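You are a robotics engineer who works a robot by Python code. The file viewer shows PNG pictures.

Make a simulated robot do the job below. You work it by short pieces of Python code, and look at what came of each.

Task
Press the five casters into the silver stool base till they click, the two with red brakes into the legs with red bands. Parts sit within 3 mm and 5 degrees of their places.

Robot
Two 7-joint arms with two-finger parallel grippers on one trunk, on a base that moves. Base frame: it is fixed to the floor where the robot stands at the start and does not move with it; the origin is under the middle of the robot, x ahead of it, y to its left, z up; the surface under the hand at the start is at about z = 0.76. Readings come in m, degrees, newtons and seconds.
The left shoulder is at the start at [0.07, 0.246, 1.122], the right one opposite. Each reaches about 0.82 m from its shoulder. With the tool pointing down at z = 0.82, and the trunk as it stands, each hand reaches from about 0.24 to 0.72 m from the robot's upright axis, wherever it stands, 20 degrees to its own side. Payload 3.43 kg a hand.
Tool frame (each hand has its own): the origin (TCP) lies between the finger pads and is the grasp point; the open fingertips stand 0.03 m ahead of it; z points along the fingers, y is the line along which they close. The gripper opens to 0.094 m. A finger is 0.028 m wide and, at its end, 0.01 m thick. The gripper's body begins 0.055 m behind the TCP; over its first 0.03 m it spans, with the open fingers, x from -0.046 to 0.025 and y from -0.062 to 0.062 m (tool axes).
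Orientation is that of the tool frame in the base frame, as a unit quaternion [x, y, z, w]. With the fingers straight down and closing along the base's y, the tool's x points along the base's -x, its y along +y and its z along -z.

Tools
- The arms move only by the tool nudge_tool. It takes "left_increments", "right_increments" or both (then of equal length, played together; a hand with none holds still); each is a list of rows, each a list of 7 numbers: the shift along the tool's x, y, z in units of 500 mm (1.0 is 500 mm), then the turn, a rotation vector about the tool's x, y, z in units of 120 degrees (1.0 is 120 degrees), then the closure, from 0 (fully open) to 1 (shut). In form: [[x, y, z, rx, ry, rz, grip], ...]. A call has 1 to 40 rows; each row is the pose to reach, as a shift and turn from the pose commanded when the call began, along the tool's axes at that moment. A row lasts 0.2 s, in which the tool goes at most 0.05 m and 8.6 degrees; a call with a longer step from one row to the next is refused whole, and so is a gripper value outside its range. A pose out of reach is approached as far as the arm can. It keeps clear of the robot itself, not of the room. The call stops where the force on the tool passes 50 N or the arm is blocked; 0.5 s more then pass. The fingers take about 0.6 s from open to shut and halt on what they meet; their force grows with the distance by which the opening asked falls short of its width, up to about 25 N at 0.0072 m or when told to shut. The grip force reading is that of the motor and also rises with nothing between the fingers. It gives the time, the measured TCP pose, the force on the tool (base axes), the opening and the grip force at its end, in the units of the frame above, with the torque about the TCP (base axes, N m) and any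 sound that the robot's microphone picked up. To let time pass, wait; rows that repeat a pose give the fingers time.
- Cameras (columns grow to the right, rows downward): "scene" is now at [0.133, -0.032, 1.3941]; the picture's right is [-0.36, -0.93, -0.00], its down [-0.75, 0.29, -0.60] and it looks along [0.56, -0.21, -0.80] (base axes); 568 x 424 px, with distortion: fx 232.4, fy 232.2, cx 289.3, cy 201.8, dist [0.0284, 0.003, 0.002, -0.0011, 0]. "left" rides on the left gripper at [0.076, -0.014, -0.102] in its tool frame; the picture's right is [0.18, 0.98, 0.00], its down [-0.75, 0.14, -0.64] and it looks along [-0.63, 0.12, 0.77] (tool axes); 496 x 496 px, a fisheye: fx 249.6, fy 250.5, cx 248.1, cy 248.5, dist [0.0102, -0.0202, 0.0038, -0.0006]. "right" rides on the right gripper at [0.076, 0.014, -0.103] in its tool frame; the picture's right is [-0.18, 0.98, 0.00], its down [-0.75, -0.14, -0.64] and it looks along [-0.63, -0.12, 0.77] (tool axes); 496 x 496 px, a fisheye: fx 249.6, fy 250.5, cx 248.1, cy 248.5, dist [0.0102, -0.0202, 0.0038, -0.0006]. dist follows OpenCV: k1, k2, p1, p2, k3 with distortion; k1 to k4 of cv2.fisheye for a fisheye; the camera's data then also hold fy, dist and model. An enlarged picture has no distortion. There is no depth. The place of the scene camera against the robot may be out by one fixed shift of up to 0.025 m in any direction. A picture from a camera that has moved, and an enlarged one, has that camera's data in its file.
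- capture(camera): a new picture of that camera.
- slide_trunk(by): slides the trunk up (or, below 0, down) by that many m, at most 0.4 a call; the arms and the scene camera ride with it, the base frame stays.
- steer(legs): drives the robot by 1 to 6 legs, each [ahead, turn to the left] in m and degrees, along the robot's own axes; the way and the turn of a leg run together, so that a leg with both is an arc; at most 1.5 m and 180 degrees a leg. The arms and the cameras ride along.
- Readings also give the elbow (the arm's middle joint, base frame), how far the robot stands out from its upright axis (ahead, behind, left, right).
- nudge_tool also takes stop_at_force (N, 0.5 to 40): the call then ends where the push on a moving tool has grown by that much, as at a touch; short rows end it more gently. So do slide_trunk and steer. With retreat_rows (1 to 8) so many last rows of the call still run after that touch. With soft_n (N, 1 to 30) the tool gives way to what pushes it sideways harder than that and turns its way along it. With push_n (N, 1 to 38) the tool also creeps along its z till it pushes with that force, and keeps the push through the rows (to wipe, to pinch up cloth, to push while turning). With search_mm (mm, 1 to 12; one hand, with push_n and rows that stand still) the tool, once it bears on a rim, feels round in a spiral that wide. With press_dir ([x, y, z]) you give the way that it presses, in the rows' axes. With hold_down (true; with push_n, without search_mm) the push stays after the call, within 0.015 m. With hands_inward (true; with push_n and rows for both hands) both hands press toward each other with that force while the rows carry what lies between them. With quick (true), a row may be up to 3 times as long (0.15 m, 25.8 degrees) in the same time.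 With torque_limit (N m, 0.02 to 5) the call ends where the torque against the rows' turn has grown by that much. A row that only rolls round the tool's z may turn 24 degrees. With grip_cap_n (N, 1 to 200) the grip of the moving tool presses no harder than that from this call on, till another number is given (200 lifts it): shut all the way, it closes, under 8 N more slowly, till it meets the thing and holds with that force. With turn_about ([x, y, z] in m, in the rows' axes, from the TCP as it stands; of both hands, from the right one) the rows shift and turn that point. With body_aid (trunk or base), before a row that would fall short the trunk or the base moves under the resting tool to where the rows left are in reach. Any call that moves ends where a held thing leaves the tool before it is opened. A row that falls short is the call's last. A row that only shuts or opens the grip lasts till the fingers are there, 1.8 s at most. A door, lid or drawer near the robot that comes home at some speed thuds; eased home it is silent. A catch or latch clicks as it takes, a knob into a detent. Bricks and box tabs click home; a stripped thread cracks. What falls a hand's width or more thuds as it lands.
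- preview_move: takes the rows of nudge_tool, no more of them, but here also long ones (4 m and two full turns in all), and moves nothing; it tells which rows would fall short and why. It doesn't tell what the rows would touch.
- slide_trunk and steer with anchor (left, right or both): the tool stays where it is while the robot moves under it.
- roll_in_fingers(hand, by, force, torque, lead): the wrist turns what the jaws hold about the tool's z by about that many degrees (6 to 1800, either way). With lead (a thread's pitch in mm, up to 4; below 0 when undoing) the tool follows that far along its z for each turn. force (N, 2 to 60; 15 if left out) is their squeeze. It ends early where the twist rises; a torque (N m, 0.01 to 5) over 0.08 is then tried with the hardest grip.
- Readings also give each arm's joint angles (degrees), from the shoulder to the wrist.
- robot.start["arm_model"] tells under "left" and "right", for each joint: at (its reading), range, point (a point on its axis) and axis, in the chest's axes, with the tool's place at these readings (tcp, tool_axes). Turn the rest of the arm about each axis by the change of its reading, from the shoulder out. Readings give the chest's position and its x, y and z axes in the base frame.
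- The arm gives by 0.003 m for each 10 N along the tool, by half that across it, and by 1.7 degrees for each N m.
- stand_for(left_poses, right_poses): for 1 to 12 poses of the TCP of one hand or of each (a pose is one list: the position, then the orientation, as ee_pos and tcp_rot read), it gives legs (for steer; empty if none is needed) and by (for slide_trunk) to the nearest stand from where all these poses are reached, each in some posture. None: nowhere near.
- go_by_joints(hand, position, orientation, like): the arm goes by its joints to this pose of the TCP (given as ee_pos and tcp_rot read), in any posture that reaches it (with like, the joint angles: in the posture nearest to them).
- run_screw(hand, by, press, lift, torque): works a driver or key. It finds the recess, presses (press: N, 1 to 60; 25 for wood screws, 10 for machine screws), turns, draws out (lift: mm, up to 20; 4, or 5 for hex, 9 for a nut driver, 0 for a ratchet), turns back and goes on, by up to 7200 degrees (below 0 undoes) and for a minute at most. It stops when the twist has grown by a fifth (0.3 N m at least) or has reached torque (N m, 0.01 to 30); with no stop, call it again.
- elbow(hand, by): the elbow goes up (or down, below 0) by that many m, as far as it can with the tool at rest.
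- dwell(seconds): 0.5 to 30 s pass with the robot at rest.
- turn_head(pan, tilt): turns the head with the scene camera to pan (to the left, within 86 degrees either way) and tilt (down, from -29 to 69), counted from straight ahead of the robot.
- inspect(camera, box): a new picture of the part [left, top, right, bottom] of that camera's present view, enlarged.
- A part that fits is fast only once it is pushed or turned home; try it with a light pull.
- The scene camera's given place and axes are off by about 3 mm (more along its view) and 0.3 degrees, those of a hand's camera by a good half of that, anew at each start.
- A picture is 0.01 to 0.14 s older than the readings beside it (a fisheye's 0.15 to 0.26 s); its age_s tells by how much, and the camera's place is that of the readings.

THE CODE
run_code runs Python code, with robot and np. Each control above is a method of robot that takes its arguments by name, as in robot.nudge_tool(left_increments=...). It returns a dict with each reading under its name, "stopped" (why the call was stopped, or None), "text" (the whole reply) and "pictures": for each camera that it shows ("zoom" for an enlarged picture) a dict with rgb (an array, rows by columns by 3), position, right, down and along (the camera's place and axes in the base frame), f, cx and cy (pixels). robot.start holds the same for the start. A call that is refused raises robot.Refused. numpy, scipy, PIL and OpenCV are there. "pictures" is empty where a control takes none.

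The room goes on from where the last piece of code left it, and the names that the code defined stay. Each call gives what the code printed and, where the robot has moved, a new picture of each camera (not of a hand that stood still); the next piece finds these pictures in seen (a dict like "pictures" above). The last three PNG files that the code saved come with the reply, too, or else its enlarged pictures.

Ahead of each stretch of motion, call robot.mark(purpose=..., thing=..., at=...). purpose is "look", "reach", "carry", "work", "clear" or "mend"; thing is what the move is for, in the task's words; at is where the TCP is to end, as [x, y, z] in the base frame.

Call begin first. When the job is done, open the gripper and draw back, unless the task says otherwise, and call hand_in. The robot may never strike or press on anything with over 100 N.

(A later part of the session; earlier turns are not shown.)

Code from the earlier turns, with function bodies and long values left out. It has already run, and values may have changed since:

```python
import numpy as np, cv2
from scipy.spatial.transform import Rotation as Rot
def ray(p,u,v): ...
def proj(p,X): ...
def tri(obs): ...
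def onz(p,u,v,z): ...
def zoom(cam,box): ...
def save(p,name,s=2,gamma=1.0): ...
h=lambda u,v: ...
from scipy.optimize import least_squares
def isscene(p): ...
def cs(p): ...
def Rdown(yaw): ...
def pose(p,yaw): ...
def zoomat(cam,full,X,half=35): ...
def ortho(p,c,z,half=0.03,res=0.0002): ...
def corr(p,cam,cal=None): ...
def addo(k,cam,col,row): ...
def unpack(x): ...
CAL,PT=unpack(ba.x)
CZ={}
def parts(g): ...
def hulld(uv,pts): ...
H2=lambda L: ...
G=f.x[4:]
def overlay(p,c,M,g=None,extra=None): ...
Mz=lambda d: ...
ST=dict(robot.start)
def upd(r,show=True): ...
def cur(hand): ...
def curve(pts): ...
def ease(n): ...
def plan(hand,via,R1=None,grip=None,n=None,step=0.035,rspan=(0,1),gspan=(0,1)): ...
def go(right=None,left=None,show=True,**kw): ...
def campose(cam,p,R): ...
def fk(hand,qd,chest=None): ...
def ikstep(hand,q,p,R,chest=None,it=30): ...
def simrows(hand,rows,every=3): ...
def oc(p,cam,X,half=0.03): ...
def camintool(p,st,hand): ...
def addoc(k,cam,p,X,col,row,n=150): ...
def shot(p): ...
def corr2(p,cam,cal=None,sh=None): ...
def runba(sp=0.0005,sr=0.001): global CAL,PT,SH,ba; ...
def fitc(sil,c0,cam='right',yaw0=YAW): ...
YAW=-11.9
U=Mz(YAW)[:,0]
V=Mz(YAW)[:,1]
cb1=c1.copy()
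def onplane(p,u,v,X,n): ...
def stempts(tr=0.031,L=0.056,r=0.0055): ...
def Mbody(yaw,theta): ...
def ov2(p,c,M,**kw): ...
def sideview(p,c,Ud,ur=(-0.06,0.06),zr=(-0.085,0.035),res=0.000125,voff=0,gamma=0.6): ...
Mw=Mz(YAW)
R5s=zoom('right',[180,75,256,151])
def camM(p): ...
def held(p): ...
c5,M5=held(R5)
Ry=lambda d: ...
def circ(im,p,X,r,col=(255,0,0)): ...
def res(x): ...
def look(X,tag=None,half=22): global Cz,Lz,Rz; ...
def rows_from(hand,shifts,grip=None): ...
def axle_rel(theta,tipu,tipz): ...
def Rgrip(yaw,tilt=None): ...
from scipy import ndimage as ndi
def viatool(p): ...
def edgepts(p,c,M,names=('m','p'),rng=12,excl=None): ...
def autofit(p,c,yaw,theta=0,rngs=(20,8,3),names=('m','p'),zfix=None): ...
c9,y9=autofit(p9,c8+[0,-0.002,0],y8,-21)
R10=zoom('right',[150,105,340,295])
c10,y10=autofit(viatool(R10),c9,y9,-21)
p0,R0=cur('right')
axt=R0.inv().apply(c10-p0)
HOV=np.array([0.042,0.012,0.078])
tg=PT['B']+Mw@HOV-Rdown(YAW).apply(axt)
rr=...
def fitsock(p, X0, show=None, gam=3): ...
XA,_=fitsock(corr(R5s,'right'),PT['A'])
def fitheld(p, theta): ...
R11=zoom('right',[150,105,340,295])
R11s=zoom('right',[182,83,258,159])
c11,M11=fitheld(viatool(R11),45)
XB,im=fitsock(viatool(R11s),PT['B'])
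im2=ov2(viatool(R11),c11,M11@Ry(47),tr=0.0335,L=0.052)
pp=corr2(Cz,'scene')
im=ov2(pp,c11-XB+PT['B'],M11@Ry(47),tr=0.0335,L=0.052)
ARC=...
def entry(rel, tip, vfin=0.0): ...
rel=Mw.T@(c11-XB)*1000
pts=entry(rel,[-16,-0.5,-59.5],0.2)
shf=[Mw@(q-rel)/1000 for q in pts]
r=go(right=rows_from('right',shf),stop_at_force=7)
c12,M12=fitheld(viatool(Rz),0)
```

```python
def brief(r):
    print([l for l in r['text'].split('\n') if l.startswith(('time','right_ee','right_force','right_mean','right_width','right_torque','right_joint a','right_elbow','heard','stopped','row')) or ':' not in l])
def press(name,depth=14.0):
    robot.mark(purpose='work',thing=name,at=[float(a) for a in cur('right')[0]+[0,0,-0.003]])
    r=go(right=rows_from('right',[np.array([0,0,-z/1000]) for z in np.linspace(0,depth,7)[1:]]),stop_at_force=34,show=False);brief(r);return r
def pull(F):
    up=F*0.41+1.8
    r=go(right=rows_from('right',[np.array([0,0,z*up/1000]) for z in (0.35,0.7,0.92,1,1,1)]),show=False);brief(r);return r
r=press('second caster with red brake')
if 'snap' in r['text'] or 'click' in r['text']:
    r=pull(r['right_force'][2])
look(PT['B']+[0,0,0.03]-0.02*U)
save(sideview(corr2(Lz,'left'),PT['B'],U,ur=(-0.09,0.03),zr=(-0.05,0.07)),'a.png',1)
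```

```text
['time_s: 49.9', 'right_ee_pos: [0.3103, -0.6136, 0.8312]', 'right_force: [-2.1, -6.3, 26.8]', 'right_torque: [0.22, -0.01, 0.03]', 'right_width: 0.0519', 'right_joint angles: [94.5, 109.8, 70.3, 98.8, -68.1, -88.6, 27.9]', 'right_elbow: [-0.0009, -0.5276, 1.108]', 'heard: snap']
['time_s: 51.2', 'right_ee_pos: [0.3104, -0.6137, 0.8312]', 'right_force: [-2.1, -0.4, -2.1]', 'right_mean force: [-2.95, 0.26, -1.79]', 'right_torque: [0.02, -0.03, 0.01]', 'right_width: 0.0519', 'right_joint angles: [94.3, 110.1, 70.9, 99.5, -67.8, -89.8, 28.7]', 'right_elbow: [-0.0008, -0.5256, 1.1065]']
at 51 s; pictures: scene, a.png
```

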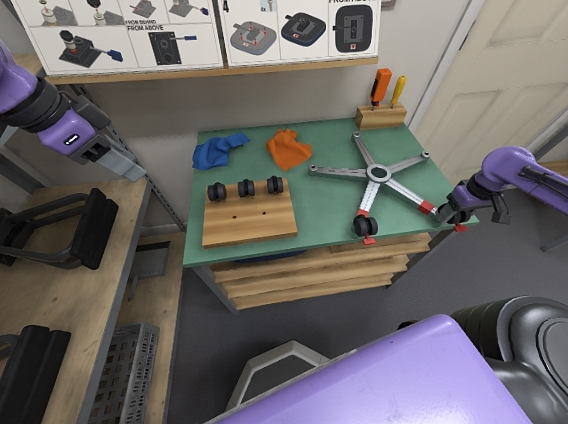

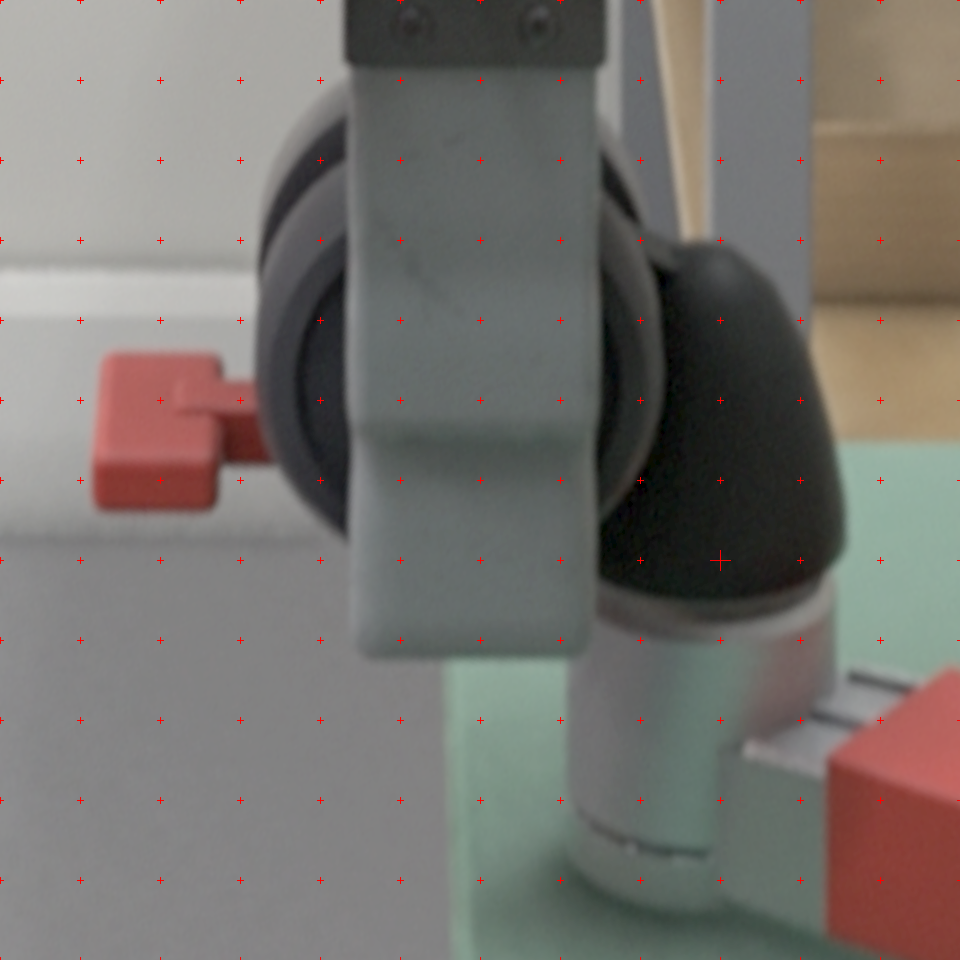

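```python
r=go(right=rows_from('right',[np.array([0,0,0.002])]*3),show=False);brief(r)
cp={k:cb1+Mw@[0.1075,v,0] for k,v in(('p1',-0.045),('p2',0.045),('p3',0.135))}
for k in cp:
    cp[k],_=autofit(corr2(CZ['scene',k],'scene'),cp[k],YAW,rngs=(12,5,3),zfix=0.822)
bx,by,bh=0.1087,-0.115,20
chest=(np.array([bx,by,1.122]),Mz(bh))
q=[89.6,45,84.9,100,-59,-102,100]
for nm,p,yw in[('p1',cp['p1'],YAW),('E',PT['E']+Mw@HOV,YAW),('p2',cp['p2'],YAW),('D',PT['D']+Mw@HOV,YAW),('Dend',PT['D']+Mw@[-0.03,0,0.02],YAW),('p3',cp['p3'],YAW),('E',PT['E']+Mw@HOV,YAW),('C',PT['C']+Mw@HOV,YAW),('Cend',PT['C']+Mw@[-0.03,0,0.02],YAW)]:
    t0=fk('right',q,chest)[0]
    for s_ in np.linspace(0,1,12): q,e=ikstep('right',q,t0+(p-t0)*s_,Rdown(yw),chest)
    print(nm,q.round(),round(e,4),fk('right',q,chest)[2][3])
print(Mz(bh).T@(cp['p1']-[bx,by,0]))
```

```text
['time_s: 51.9', 'right_ee_pos: [0.3119, -0.6139, 0.831]', 'right_force: [-1.0, 1.3, -7.5]', 'right_mean force: [-1.43, 1.46, -7.07]', 'right_torque: [0.1, 0.02, 0.1]', 'right_width: 0.0519', 'right_joint angles: [94.3, 110.1, 71.0, 99.4, -67.8, -89.9, 28.6]', 'right_elbow: [-0.0008, -0.5256, 1.1065]']
fit [ 0.599  -0.1698  0.822 ] -10.73 51 0.47
fit [ 0.6175 -0.0819  0.822 ] -13.01 53 0.51
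fit [0.6361 0.0061 0.822 ] -11.95 57 0.03
p1 [ 84.  58.  78. 115. -73. -91. 117.] 0.0 [ 0.502  -0.4797  1.0973]
E [ 88.  75.  83. 100. -63. -97.  87.] 0.0 [ 0.4475 -0.5434  1.1148]
p2 [ 84.  41.  79. 101. -70. -91. 120.] 0.0 [ 0.5381 -0.3979  1.0933]
D [ 84.  66.  87.  40. -55. -99.  37.] 0.0 [ 0.4815 -0.5084  1.1044]
Dend [ 78.  83.  84.  69. -60. -86.  42.] 0.0 [ 0.4156 -0.5666  1.1048]
p3 [ 83.  23.  82.  81. -67. -93. 119.] 0.0 [ 0.5467 -0.3095  1.0835]
E [ 86.  75.  85. 100. -63. -98.  87.] 0.0 [ 0.4473 -0.5436  1.1129]
C [ 88. 105.  80.  66. -56. -96.  21.] 0.0 [ 0.3131 -0.6081  1.1185]
Cend [ 88. 117.  71.  79. -61. -83.  17.] 0.0 [ 0.2526 -0.6132  1.1171]
[ 0.442  -0.2192  0.822 ]
at 52 s; pictures: scene
```

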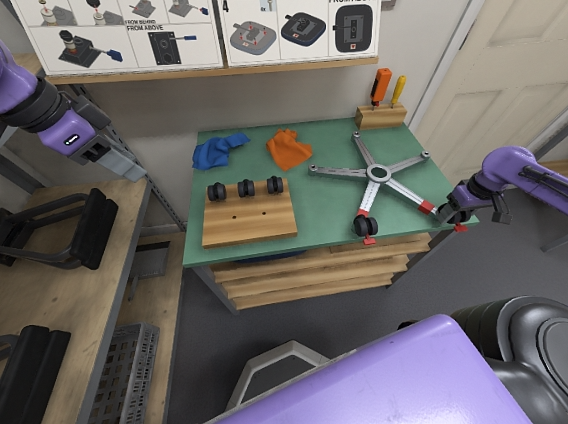

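```python
def release(name):
    robot.mark(purpose='clear',thing=name,at=[float(v) for v in cur('right')[0]+[0,0,0.08]])
    return go(right=[[0,0,0.004,0,0,0,0.6],[0,0,0.004,0,0,0,0.22]],show=False)
r=release('second caster with red brake');brief(r)
p0,R0=cur('right')
tg=np.array([0.442,-0.222,0.935])
robot.mark(purpose='reach',thing='plain caster',at=[float(v) for v in cp['p1']])
rr=plan('right',[p0+[0,0,0.075],p0+[0.01,0.03,0.115],tg],Rdown(YAW-bh),n=18,rspan=(0.15,1))
r=go(right=rr,show=False);brief(r)
assert r['stopped'] is None
r=upd(robot.steer(legs=[[0,-46.6],[0.158,0],[0,66.6]]))
```

```text
['time_s: 52.8', 'right_ee_pos: [0.3121, -0.6132, 0.8306]', 'right_force: [-0.2, -0.3, 0.3]', 'right_torque: [-0.01, -0.04, -0.02]', 'right_width: 0.0735', 'right_joint angles: [94.3, 109.9, 70.8, 99.3, -67.8, -89.7, 28.5]', 'right_elbow: [-0.0018, -0.529, 1.1044]']
['time_s: 56.7', 'right_ee_pos: [0.4435, -0.2222, 0.9357]', 'right_force: [-0.5, 0.7, 0.0]', 'right_torque: [-0.02, 0.03, -0.01]', 'right_width: 0.0735', 'right_joint angles: [91.5, 61.4, 89.0, 118.1, -53.9, -109.2, 123.5]', 'right_elbow: [0.2366, -0.4837, 1.124]']
time_s: 63.3
left_ee_pos: [0.5574, 0.176, 1.0999]
left_tcp_rot: [0.406, 0.901, -0.066, 0.141]
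left_force: [-1.1, 0.2, -0.1]
left_torque: [0.0, 0.0, 0.0]
left_width: 0.0418
left_grip_force: 0.0
left_joint angles: [138.0, 37.3, 54.6, 96.5, -23.5, -81.1, -0.9]
left_elbow: [0.2093, 0.3494, 1.2936]
right_ee_pos: [0.6017, -0.1778, 0.9365]
right_tcp_rot: [0.106, 0.994, 0.002, -0.001]
right_force: [0.9, -0.5, 0.0]
right_torque: [0.04, -0.04, 0.0]
right_width: 0.0735
right_grip_force: 0.1
right_joint angles: [91.8, 61.4, 88.7, 118.1, -54.0, -109.0, 123.4]
right_elbow: [0.4906, -0.4951, 1.1253]
trunk travel left (down, up): [-0.703, 0.137]
robot x, y, heading: [0.1065, -0.1138, 19.2]
stands out: [0.566, 0.272, 0.482, 0.553]
chest position: [0.1088, -0.1155, 1.1235]
chest axes: [[0.9426, 0.3338, 0.0], [-0.3338, 0.9426, 0.0003], [0.0001, -0.0002, 1.0]]
head pan, tilt: [-20.9, 53.3]
at 63 s; pictures: scene, right, left
```

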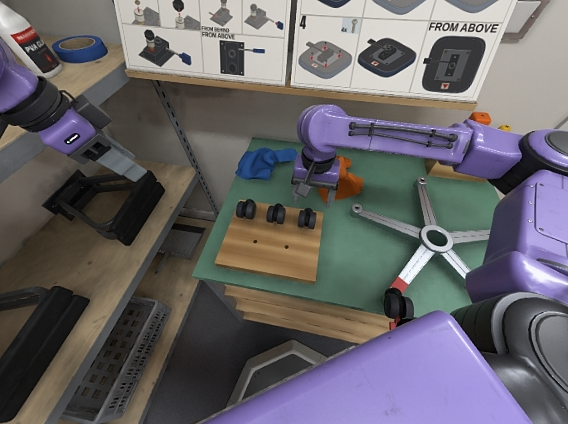

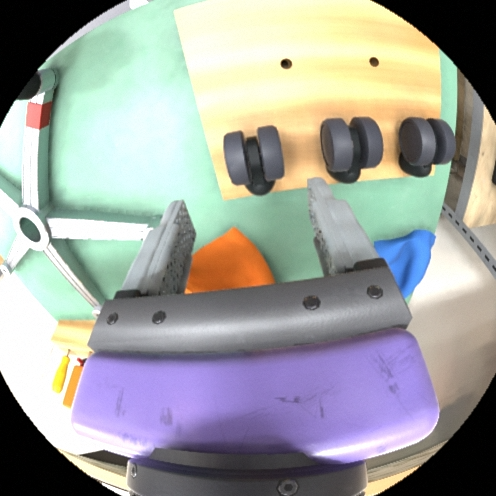

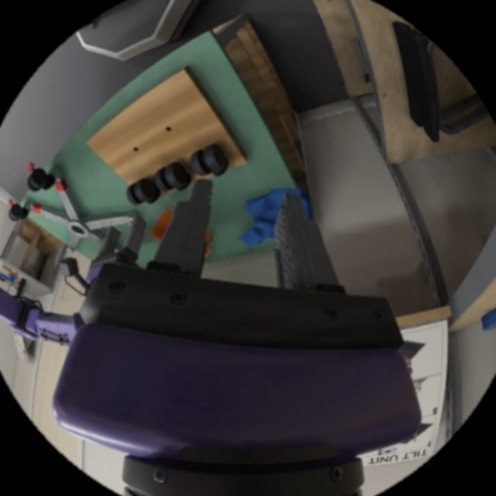

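```python
S13=dict(seen);ims=[];cpy={}
for k in cp:
    z=zoomat('right',S13['right'],cp[k],50);p=viatool(z)
    c,y=autofit(p,cp[k],YAW,rngs=(20,8,3));print(k,c-cp[k]);cpy[k]=(c,y)
    ims.append(cv2.resize(overlay(p,c,Mz(y)),(500,500),interpolation=cv2.INTER_AREA))
save(np.hstack(ims),'a.png',1)
ims=[]
for k in 'DE':
    z=zoomat('scene',corr(S13['scene'],'scene'),PT[k]);X,im=fitsock(corr(z,'scene'),PT[k],gam=1);print(k,X-PT[k]);ims.append(im)
save(np.hstack(ims),'b.png',1)
```

```text
fit [ 0.5982 -0.1698  0.8229] -11.84 180 0.74
p1 [-0.0009  0.0001  0.0009]
fit [ 0.6165 -0.0818  0.8217] -11.79 138 0.24
p2 [-0.001   0.0001 -0.0003]
fit [0.6335 0.0036 0.8244] -10.41 30 0.74
p3 [-0.0026 -0.0025  0.0024]
socket [ 0.7682 -0.5718  0.7945] z by size 0.7911 100 0.39
D [0.0029 0.001  0.    ]
socket [ 0.6595 -0.3313  0.7945] z by size 0.7922 155 0.41
E [0.0026 0.0008 0.    ]
at 63 s; pictures: a.png, b.png
```

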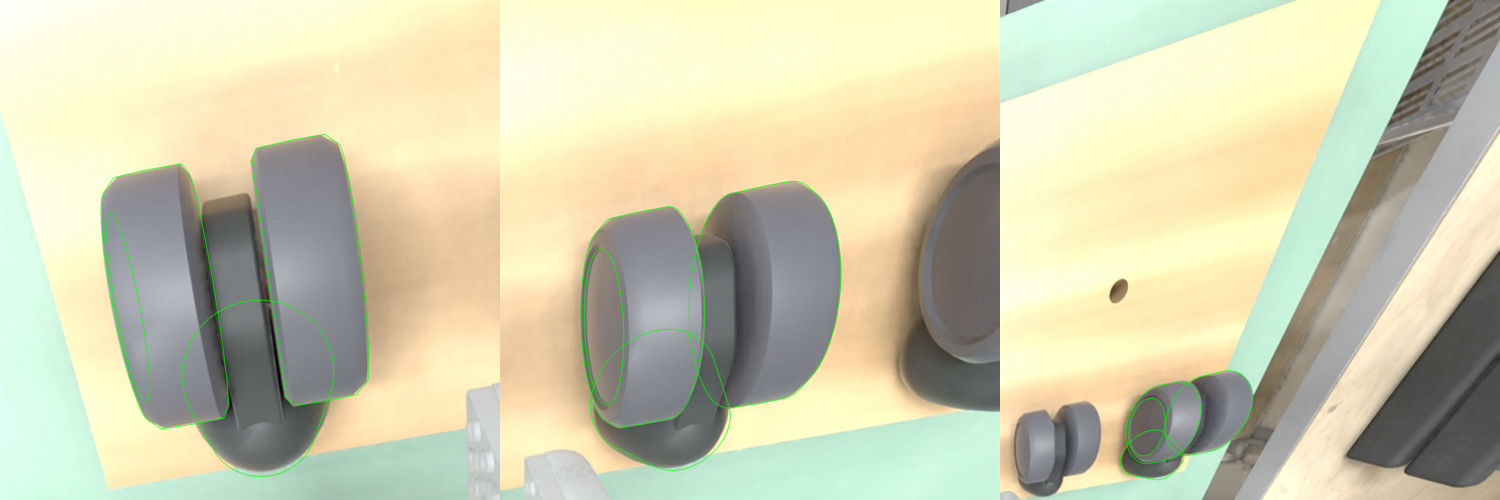

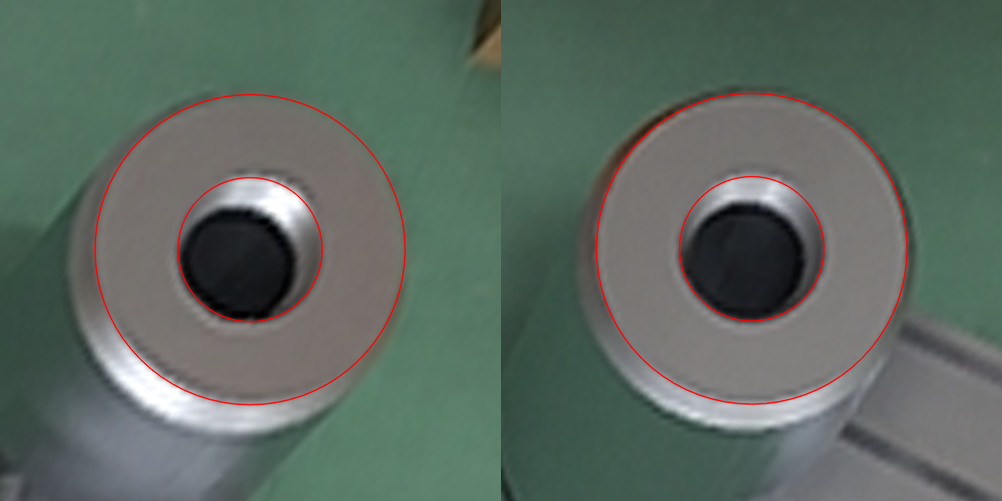

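```python
cp['p1']=cpy['p1'][0].copy();cp['p2']=cpy['p2'][0].copy();cp['p3']=cp['p2']+0.09*V
for k in cp: cp[k][2]=0.822
def grasp(c,y,n):
    global axt
    gp=c+Mz(y)@[0.003,0,0.0035]
    rr=plan('right',[gp+[0,0,0.4*(cur('right')[0][2]-gp[2])],gp],Rdown(y),n=n);rr+=[rr[-1][:6]+[1.0]]
    r=go(right=rr,show=False);brief(r)
    assert 0.049<ST['right_width']<0.054 and r['stopped'] is None
    z=zoom('right',[150,105,340,295]);c,M=fitheld(viatool(z),0);p0,R0=cur('right');axt=R0.inv().apply(c-p0)
def carry(name,S,yaw,hov,n,zc=0.905):
    p0,R0=cur('right');tg=S+Mz(yaw)@hov-Rdown(yaw).apply(axt)
    d=tg-p0;d[2]=0;d/=np.linalg.norm(d)
    a=p0+0.005*d;a[2]=zc;b=tg-0.05*d;b[2]=zc
    rr=plan('right',[p0+[0,0,0.02],p0+[0,0,0.045],a,b,tg],Rdown(yaw),n=n,rspan=(0.2,0.9))
    t=robot.preview_move(right_increments=rr)['text'];print(t);assert 'every row' in t
    robot.mark(purpose='carry',thing=name,at=[float(v) for v in S+Mz(yaw)@[-0.029,0,0.039]])
    r=go(right=rr+[rr[-1]]*2,show=False);brief(r);print(tg)
grasp(cp['p1'],YAW,7)
carry('plain caster',PT['C'],YAW,np.array([0.042,0.014,0.076]),23)
```

```text
['time_s: 66.1', 'right_ee_pos: [0.6, -0.1708, 0.8254]', 'right_force: [0.5, 0.3, 0.4]', 'right_torque: [0.03, -0.01, -0.02]', 'right_width: 0.0517', 'right_joint angles: [79.4, 57.8, 83.8, 114.0, -73.2, -93.7, 117.0]', 'right_elbow: [0.5001, -0.4836, 1.0891]']
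axle in tool [0.0019 0.0038] 118 0.66
every row is in reach
['time_s: 71.8', 'right_ee_pos: [0.617, -0.7454, 0.8748]', 'right_force: [-0.6, 0.0, -0.8]', 'right_mean force: [0.07, -0.02, -1.11]', 'right_torque: [-0.01, 0.0, -0.04]', 'right_width: 0.0517', 'right_joint angles: [92.6, 104.5, 78.2, 66.5, -57.3, -97.5, 22.8]', 'right_elbow: [0.3155, -0.6076, 1.116]']
[ 0.6157 -0.7457  0.8742]
at 72 s; pictures: scene, right, 178_zoom.png
```

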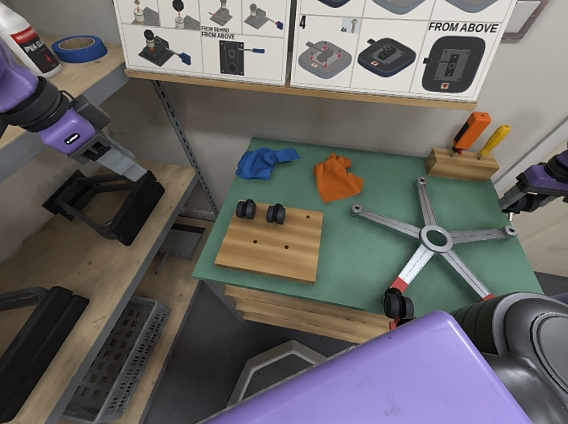

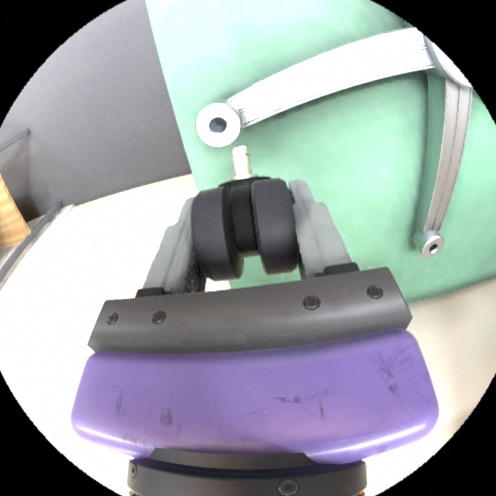

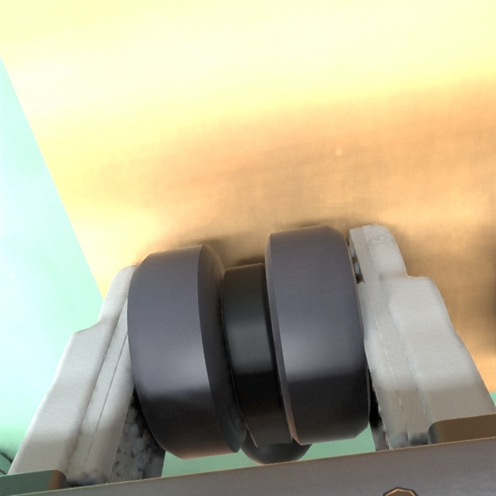

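```python
def measure(k,yaw,theta):
    global Rh,Rs,Cs,ch,Mh,Xs
    Rh=zoom('right',[150,105,340,295]);Rs=zoom('right',[182,92,278,188])
    ch,Mh=fitheld(viatool(Rh),theta)
    Xs,im=fitsock(viatool(Rs),PT[k]);rel=Mz(yaw).T@(ch-Xs)*1000;print(rel)
    im=ov2(viatool(Rs),ch,Mh@Ry(theta),tr=0.0315,L=0.053,r=0.0053);circ(im,viatool(Rs),Xs,0.00725);circ(im,viatool(Rs),Xs,0.0156);save(im,'a.png',1,gamma=3)
    Cs=zoomat('scene',corr(seen['scene'],'scene'),PT[k]+[0.02,0,0.02],28);pp=corr(Cs,'scene')
    Xc,_=fitsock(pp,PT[k],gam=1)
    im=ov2(pp,ch-Xs+Xc,Mh@Ry(theta),tr=0.0315,L=0.053,r=0.0053);circ(im,pp,Xc,0.00725);save(im,'b.png',1,gamma=1.3)
    return rel
rel=measure('C',YAW,56)
```

```text
axle in tool [0.0018 0.0053] 118 0.49
socket [ 0.5712 -0.7502  0.7945] z by size 0.7946 128 0.26
[42.1115 14.0941 75.0215]
socket [ 0.5728 -0.7498  0.7945] z by size 0.7921 143 0.33
at 72 s; pictures: a.png, b.png
```

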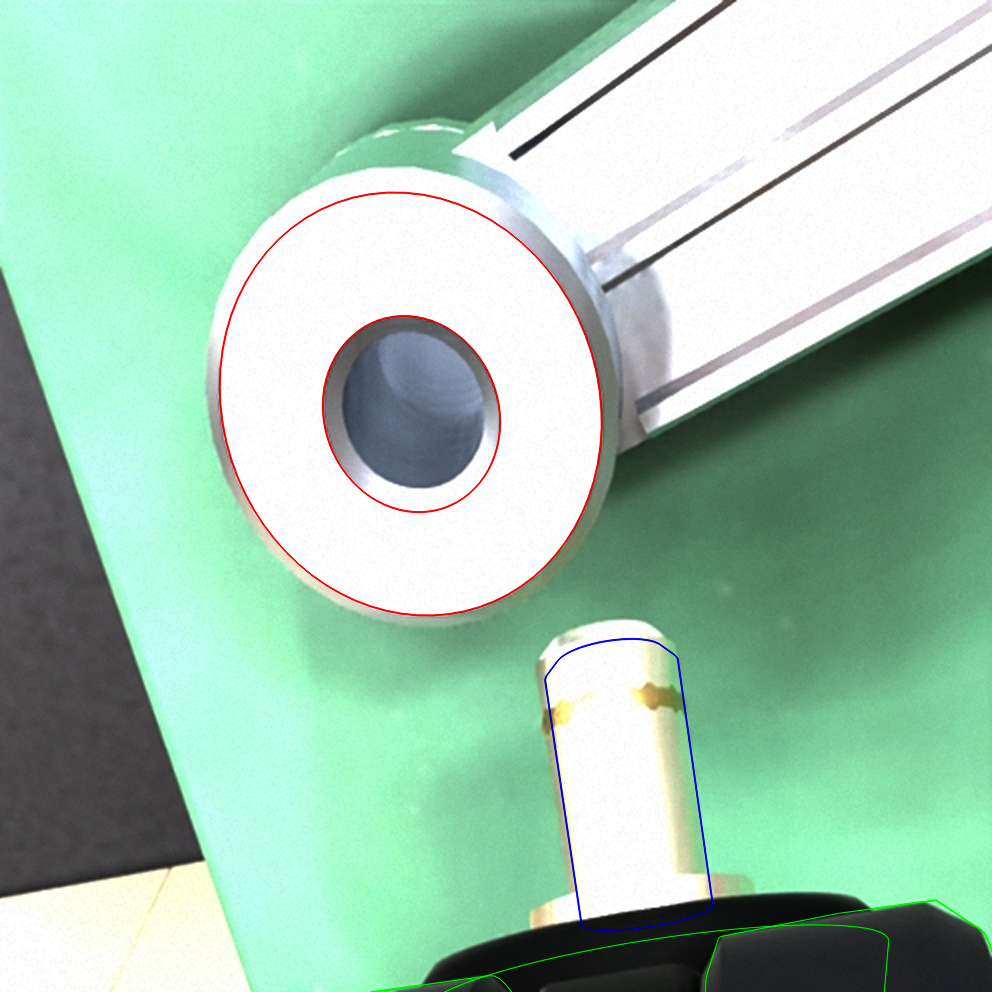

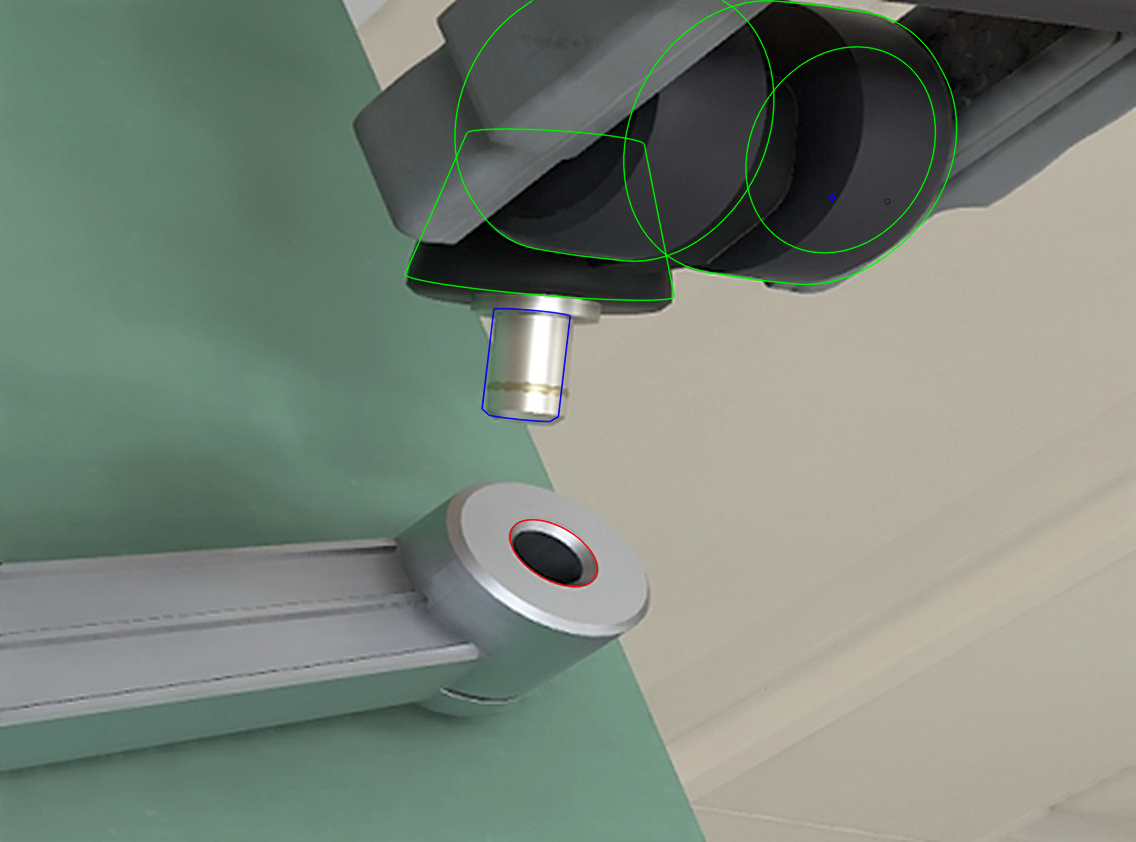

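```python
def insert(name,rel,theta,yaw,dv=0.4):
    tip=Ry(theta)@[31.5,0,-53]
    e=np.array([-tip[0]-2.0,dv,-tip[2]-0.2])
    c,L=curve([rel,e+[0,0,13],e]);n=int(np.ceil(L[-1]/4.8))
    pts=[np.array([np.interp(s_,L,c[:,i]) for i in range(3)]) for s_ in np.linspace(0,L[-1],n+1)[1:]]
    arc=[a for a in [(20.2,56.2),(15.4,56.9)]+ARC if a[0]<e[0]-1.5]
    for i,(u,z) in enumerate(arc): pts.append(np.array([u,dv*(1-min(1,i/10)),z]))
    shf=[Mz(yaw)@(q-rel)/1000 for q in pts]
    robot.mark(purpose='carry',thing=name,at=[float(a) for a in cur('right')[0]+shf[-1]])
    r=go(right=rows_from('right',shf),stop_at_force=7,show=False);brief(r)
    z=zoom('right',[150,105,340,295]);c,M=fitheld(viatool(z),0);print(Mz(yaw).T@(c-Xs));save(ov2(viatool(z),c,M),'a.png',1)
    global Cz
    Cz=zoomat('scene',corr(seen['scene'],'scene'),Xs+[-0.01,0,0.02],28);save(Cz,'b.png',gamma=0.7)
    return r
r=insert('plain caster',rel,57.2,YAW)
```

```text
['time_s: 75.1', 'right_ee_pos: [0.5773, -0.7506, 0.8607]', 'right_force: [0.6, 0.5, -0.4]', 'right_torque: [0.02, 0.01, 0.03]', 'right_width: 0.0517', 'right_joint angles: [91.6, 111.9, 77.1, 73.6, -59.4, -94.1, 21.1]', 'right_elbow: [0.2777, -0.6155, 1.1149]', "stopped in row 14 (right hand): the force on the tool changed by as much as was asked; the commanded pose now lies on the row's line, as far along as the tool got"]
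axle in tool [0.0017 0.0053] 127 0.64
[0.0044 0.0008 0.0609]
at 75 s; pictures: scene, right, a.png, b.png
```

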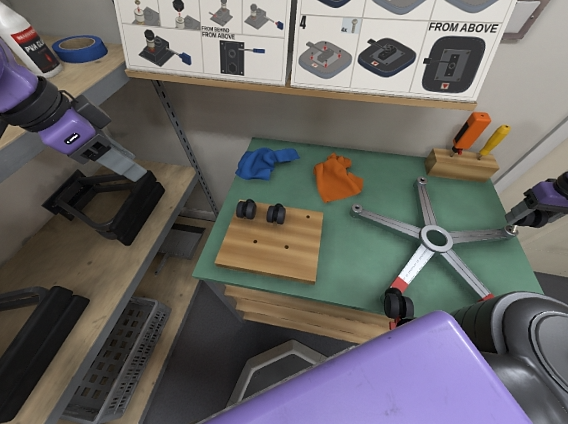

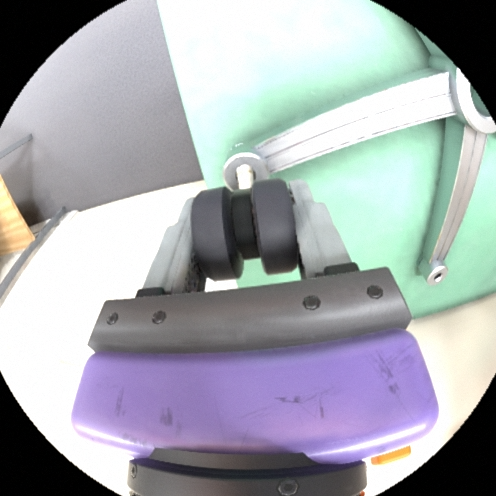

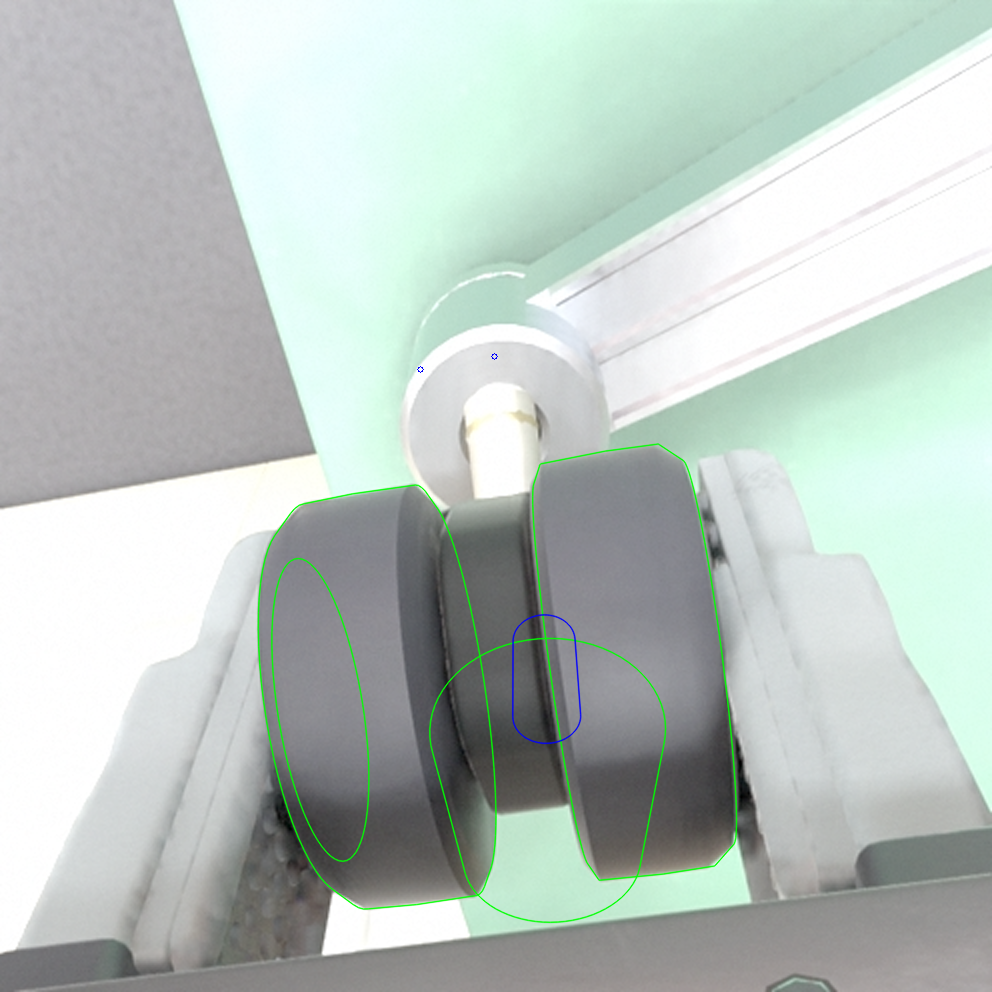

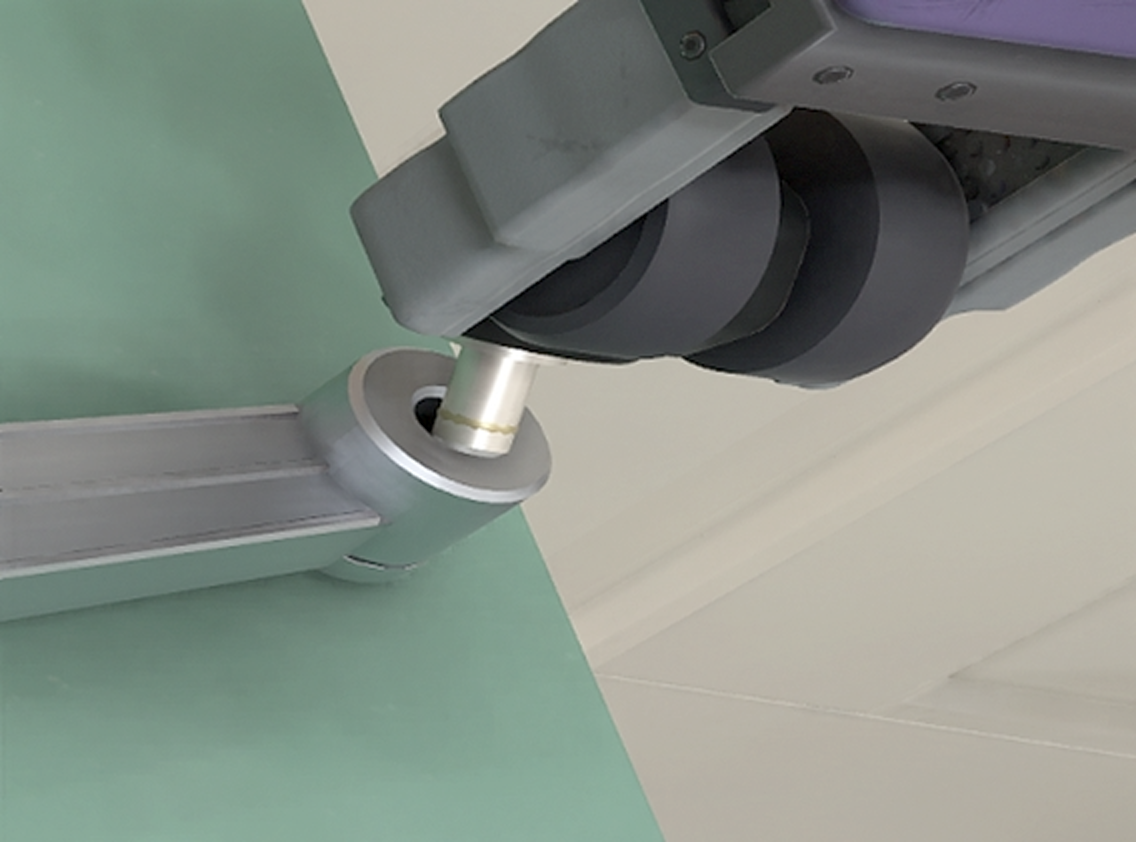

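```python
R14=zoom('right',[150,105,340,295]);R14s=zoom('right',[205,132,285,212]);p=viatool(R14s)
c14,M14=fitheld(viatool(R14),42)
X14,im0=fitsock(p,Xs);print(Mw.T@(c14-X14))
im=ov2(p,c14,M14@Ry(42),tr=0.0315,L=0.053,r=0.0053);circ(im,p,X14,0.00725);circ(im,p,X14,0.0156);save(im,'a.png',1,gamma=3)
pp=corr(Cz,'scene');Xc,_=fitsock(pp,PT['C'],gam=1)
im=ov2(pp,c14-X14+Xc,M14@Ry(42),tr=0.0315,L=0.053,r=0.0053);circ(im,pp,Xc,0.00725);circ(im,pp,Xc,0.0156);save(im,'b.png',1,gamma=1.3)
lf=robot.capture(camera='left')['pictures']['left'];Lz=zoomat('left',lf,PT['C']+[0,0,0.02],22)
save(sideview(corr(Lz,'left'),PT['C'],U,ur=(-0.06,0.06),zr=(-0.04,0.08)),'c.png',1)
```

```text
axle in tool [0.0017 0.0053] 133 0.53
socket [ 0.5709 -0.7502  0.7945] z by size 0.7946 86 0.31
[0.0047 0.0009 0.0609]
socket [ 0.5728 -0.7497  0.7945] z by size 0.792 112 0.46
at 75 s; pictures: a.png, b.png, c.png
```

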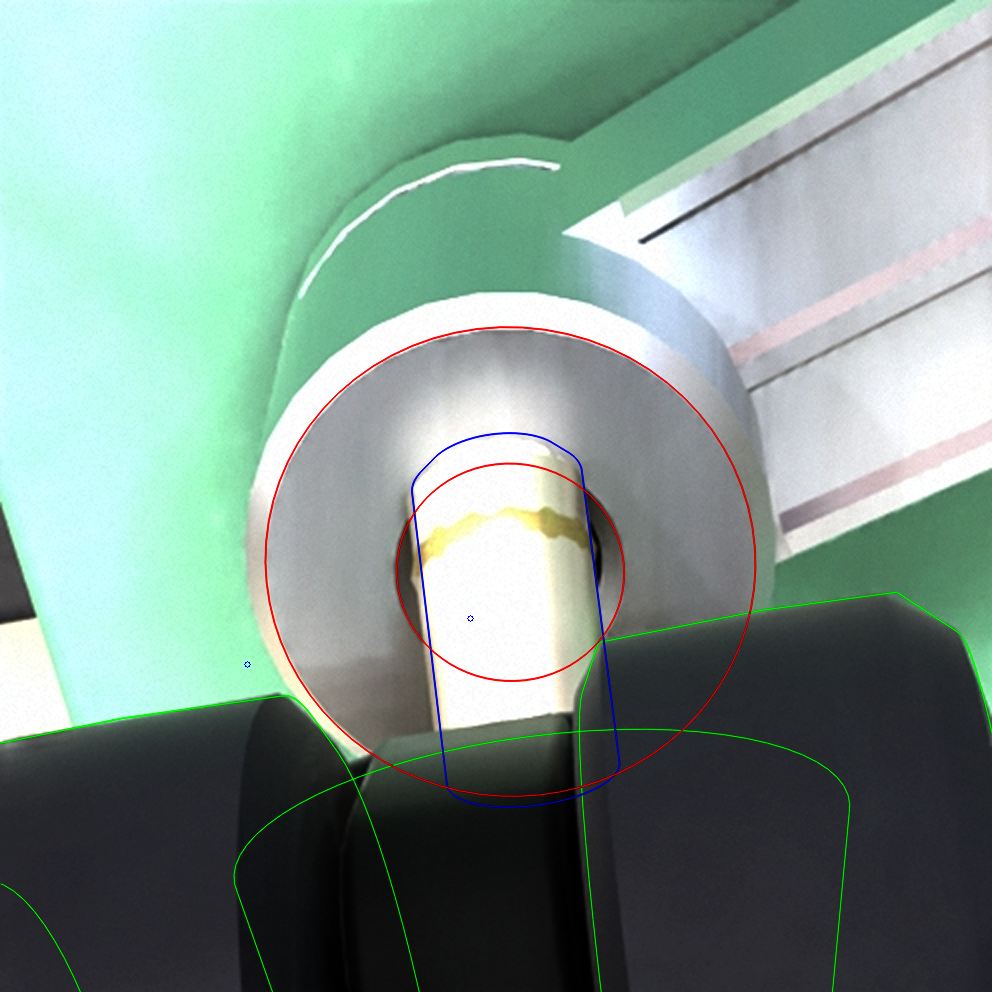

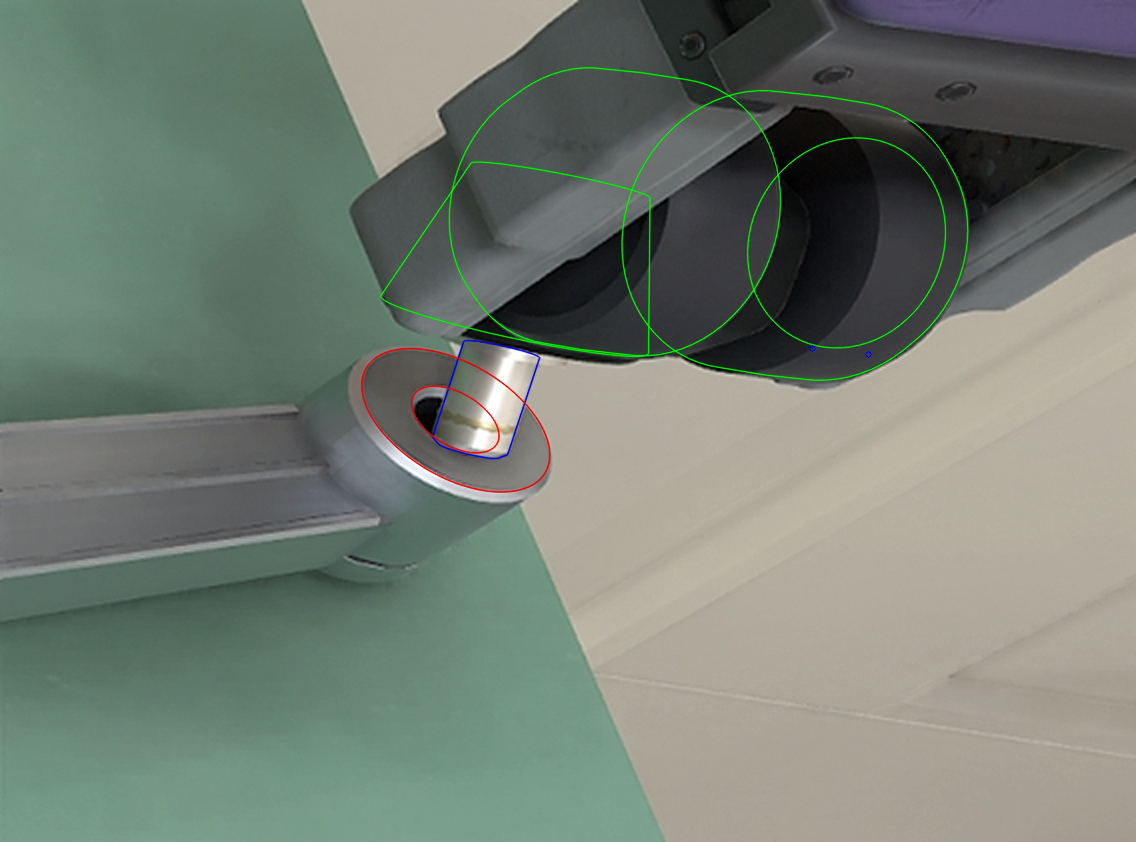

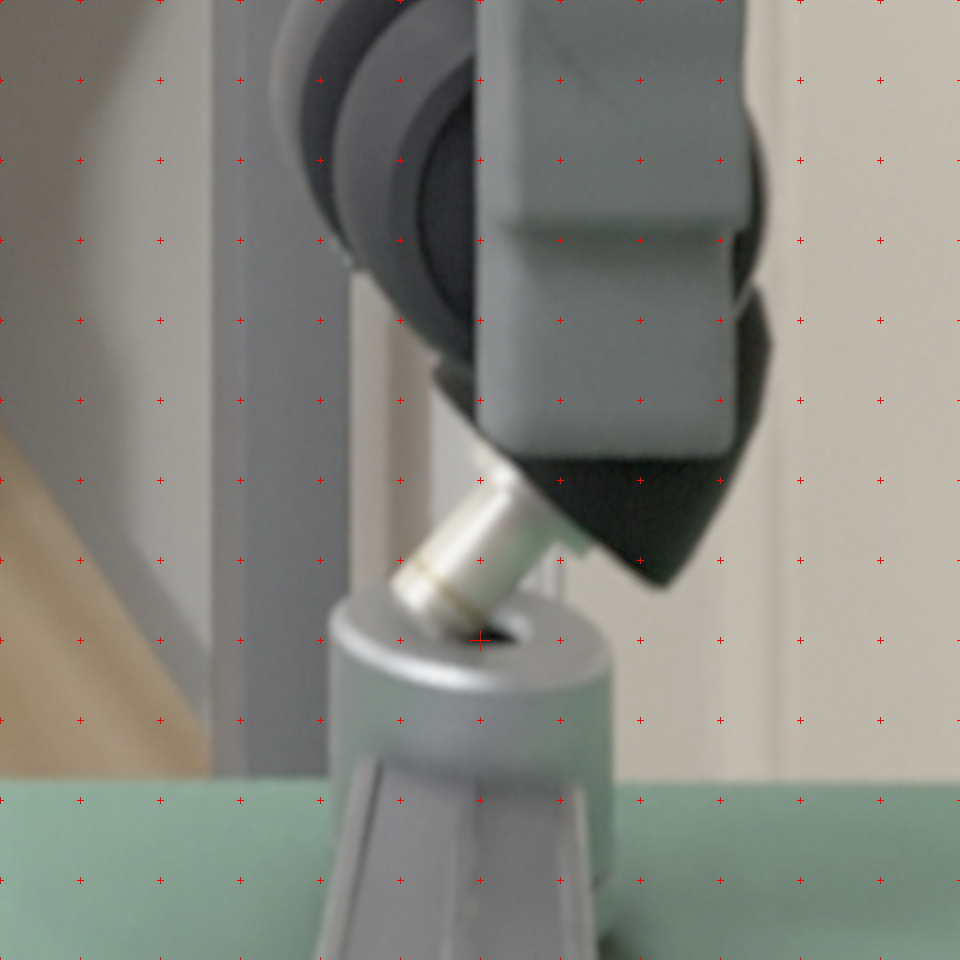

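```python
rel=Mw.T@(c14-X14)*1000
arc=[(0.3,60.9),(-4.2,60.7),(-8.7,59.9),(-13,58.4),(-17,56.5),(-20.8,54.4),(-24.2,52.4),(-27.5,50.4),(-30.3,48.3),(-31.7,46.2),(-31.8,43),(-31.8,40),(-31.8,37.5),(-31.8,35.5)]
shf=[Mw@(np.array([u,0.4,z])-rel)/1000 for u,z in arc]
robot.mark(purpose='carry',thing='plain caster',at=[float(a) for a in cur('right')[0]+shf[-1]])
r=go(right=rows_from('right',shf),stop_at_force=10,show=False);brief(r)
def check(k,yaw):
    z=zoom('right',[150,105,340,295]);c,M=fitheld(viatool(z),0);print(Mz(yaw).T@(c-Xs));save(ov2(viatool(z),c,M),'a.png',1)
    sc=robot.capture(camera='scene')['pictures']['scene'];save(zoomat('scene',corr(sc,'scene'),Xs+[-0.01,0,0.02],28),'b.png',gamma=0.7)
    lf=robot.capture(camera='left')['pictures']['left'];Lz=zoomat('left',lf,PT[k]+[-0.02,0,0.02],26)
    save(sideview(corr(Lz,'left'),PT[k],Mz(yaw)[:,0],ur=(-0.08,0.04),zr=(-0.04,0.08)),'c.png',1)
check('C',YAW)
```

```text
['time_s: 78.9', 'right_ee_pos: [0.5417, -0.7451, 0.8347]', 'right_force: [0.4, -0.1, 2.4]', 'right_torque: [0.03, 0.04, 0.02]', 'right_width: 0.0517', 'right_joint angles: [91.1, 118.2, 73.5, 81.0, -62.3, -88.6, 19.9]', 'right_elbow: [0.2409, -0.6133, 1.1117]']
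axle in tool [0.0017 0.0053] 131 0.53
[-0.0316 -0.0012  0.035 ]
at 79 s; pictures: scene, right, a.png, b.png, c.png
```

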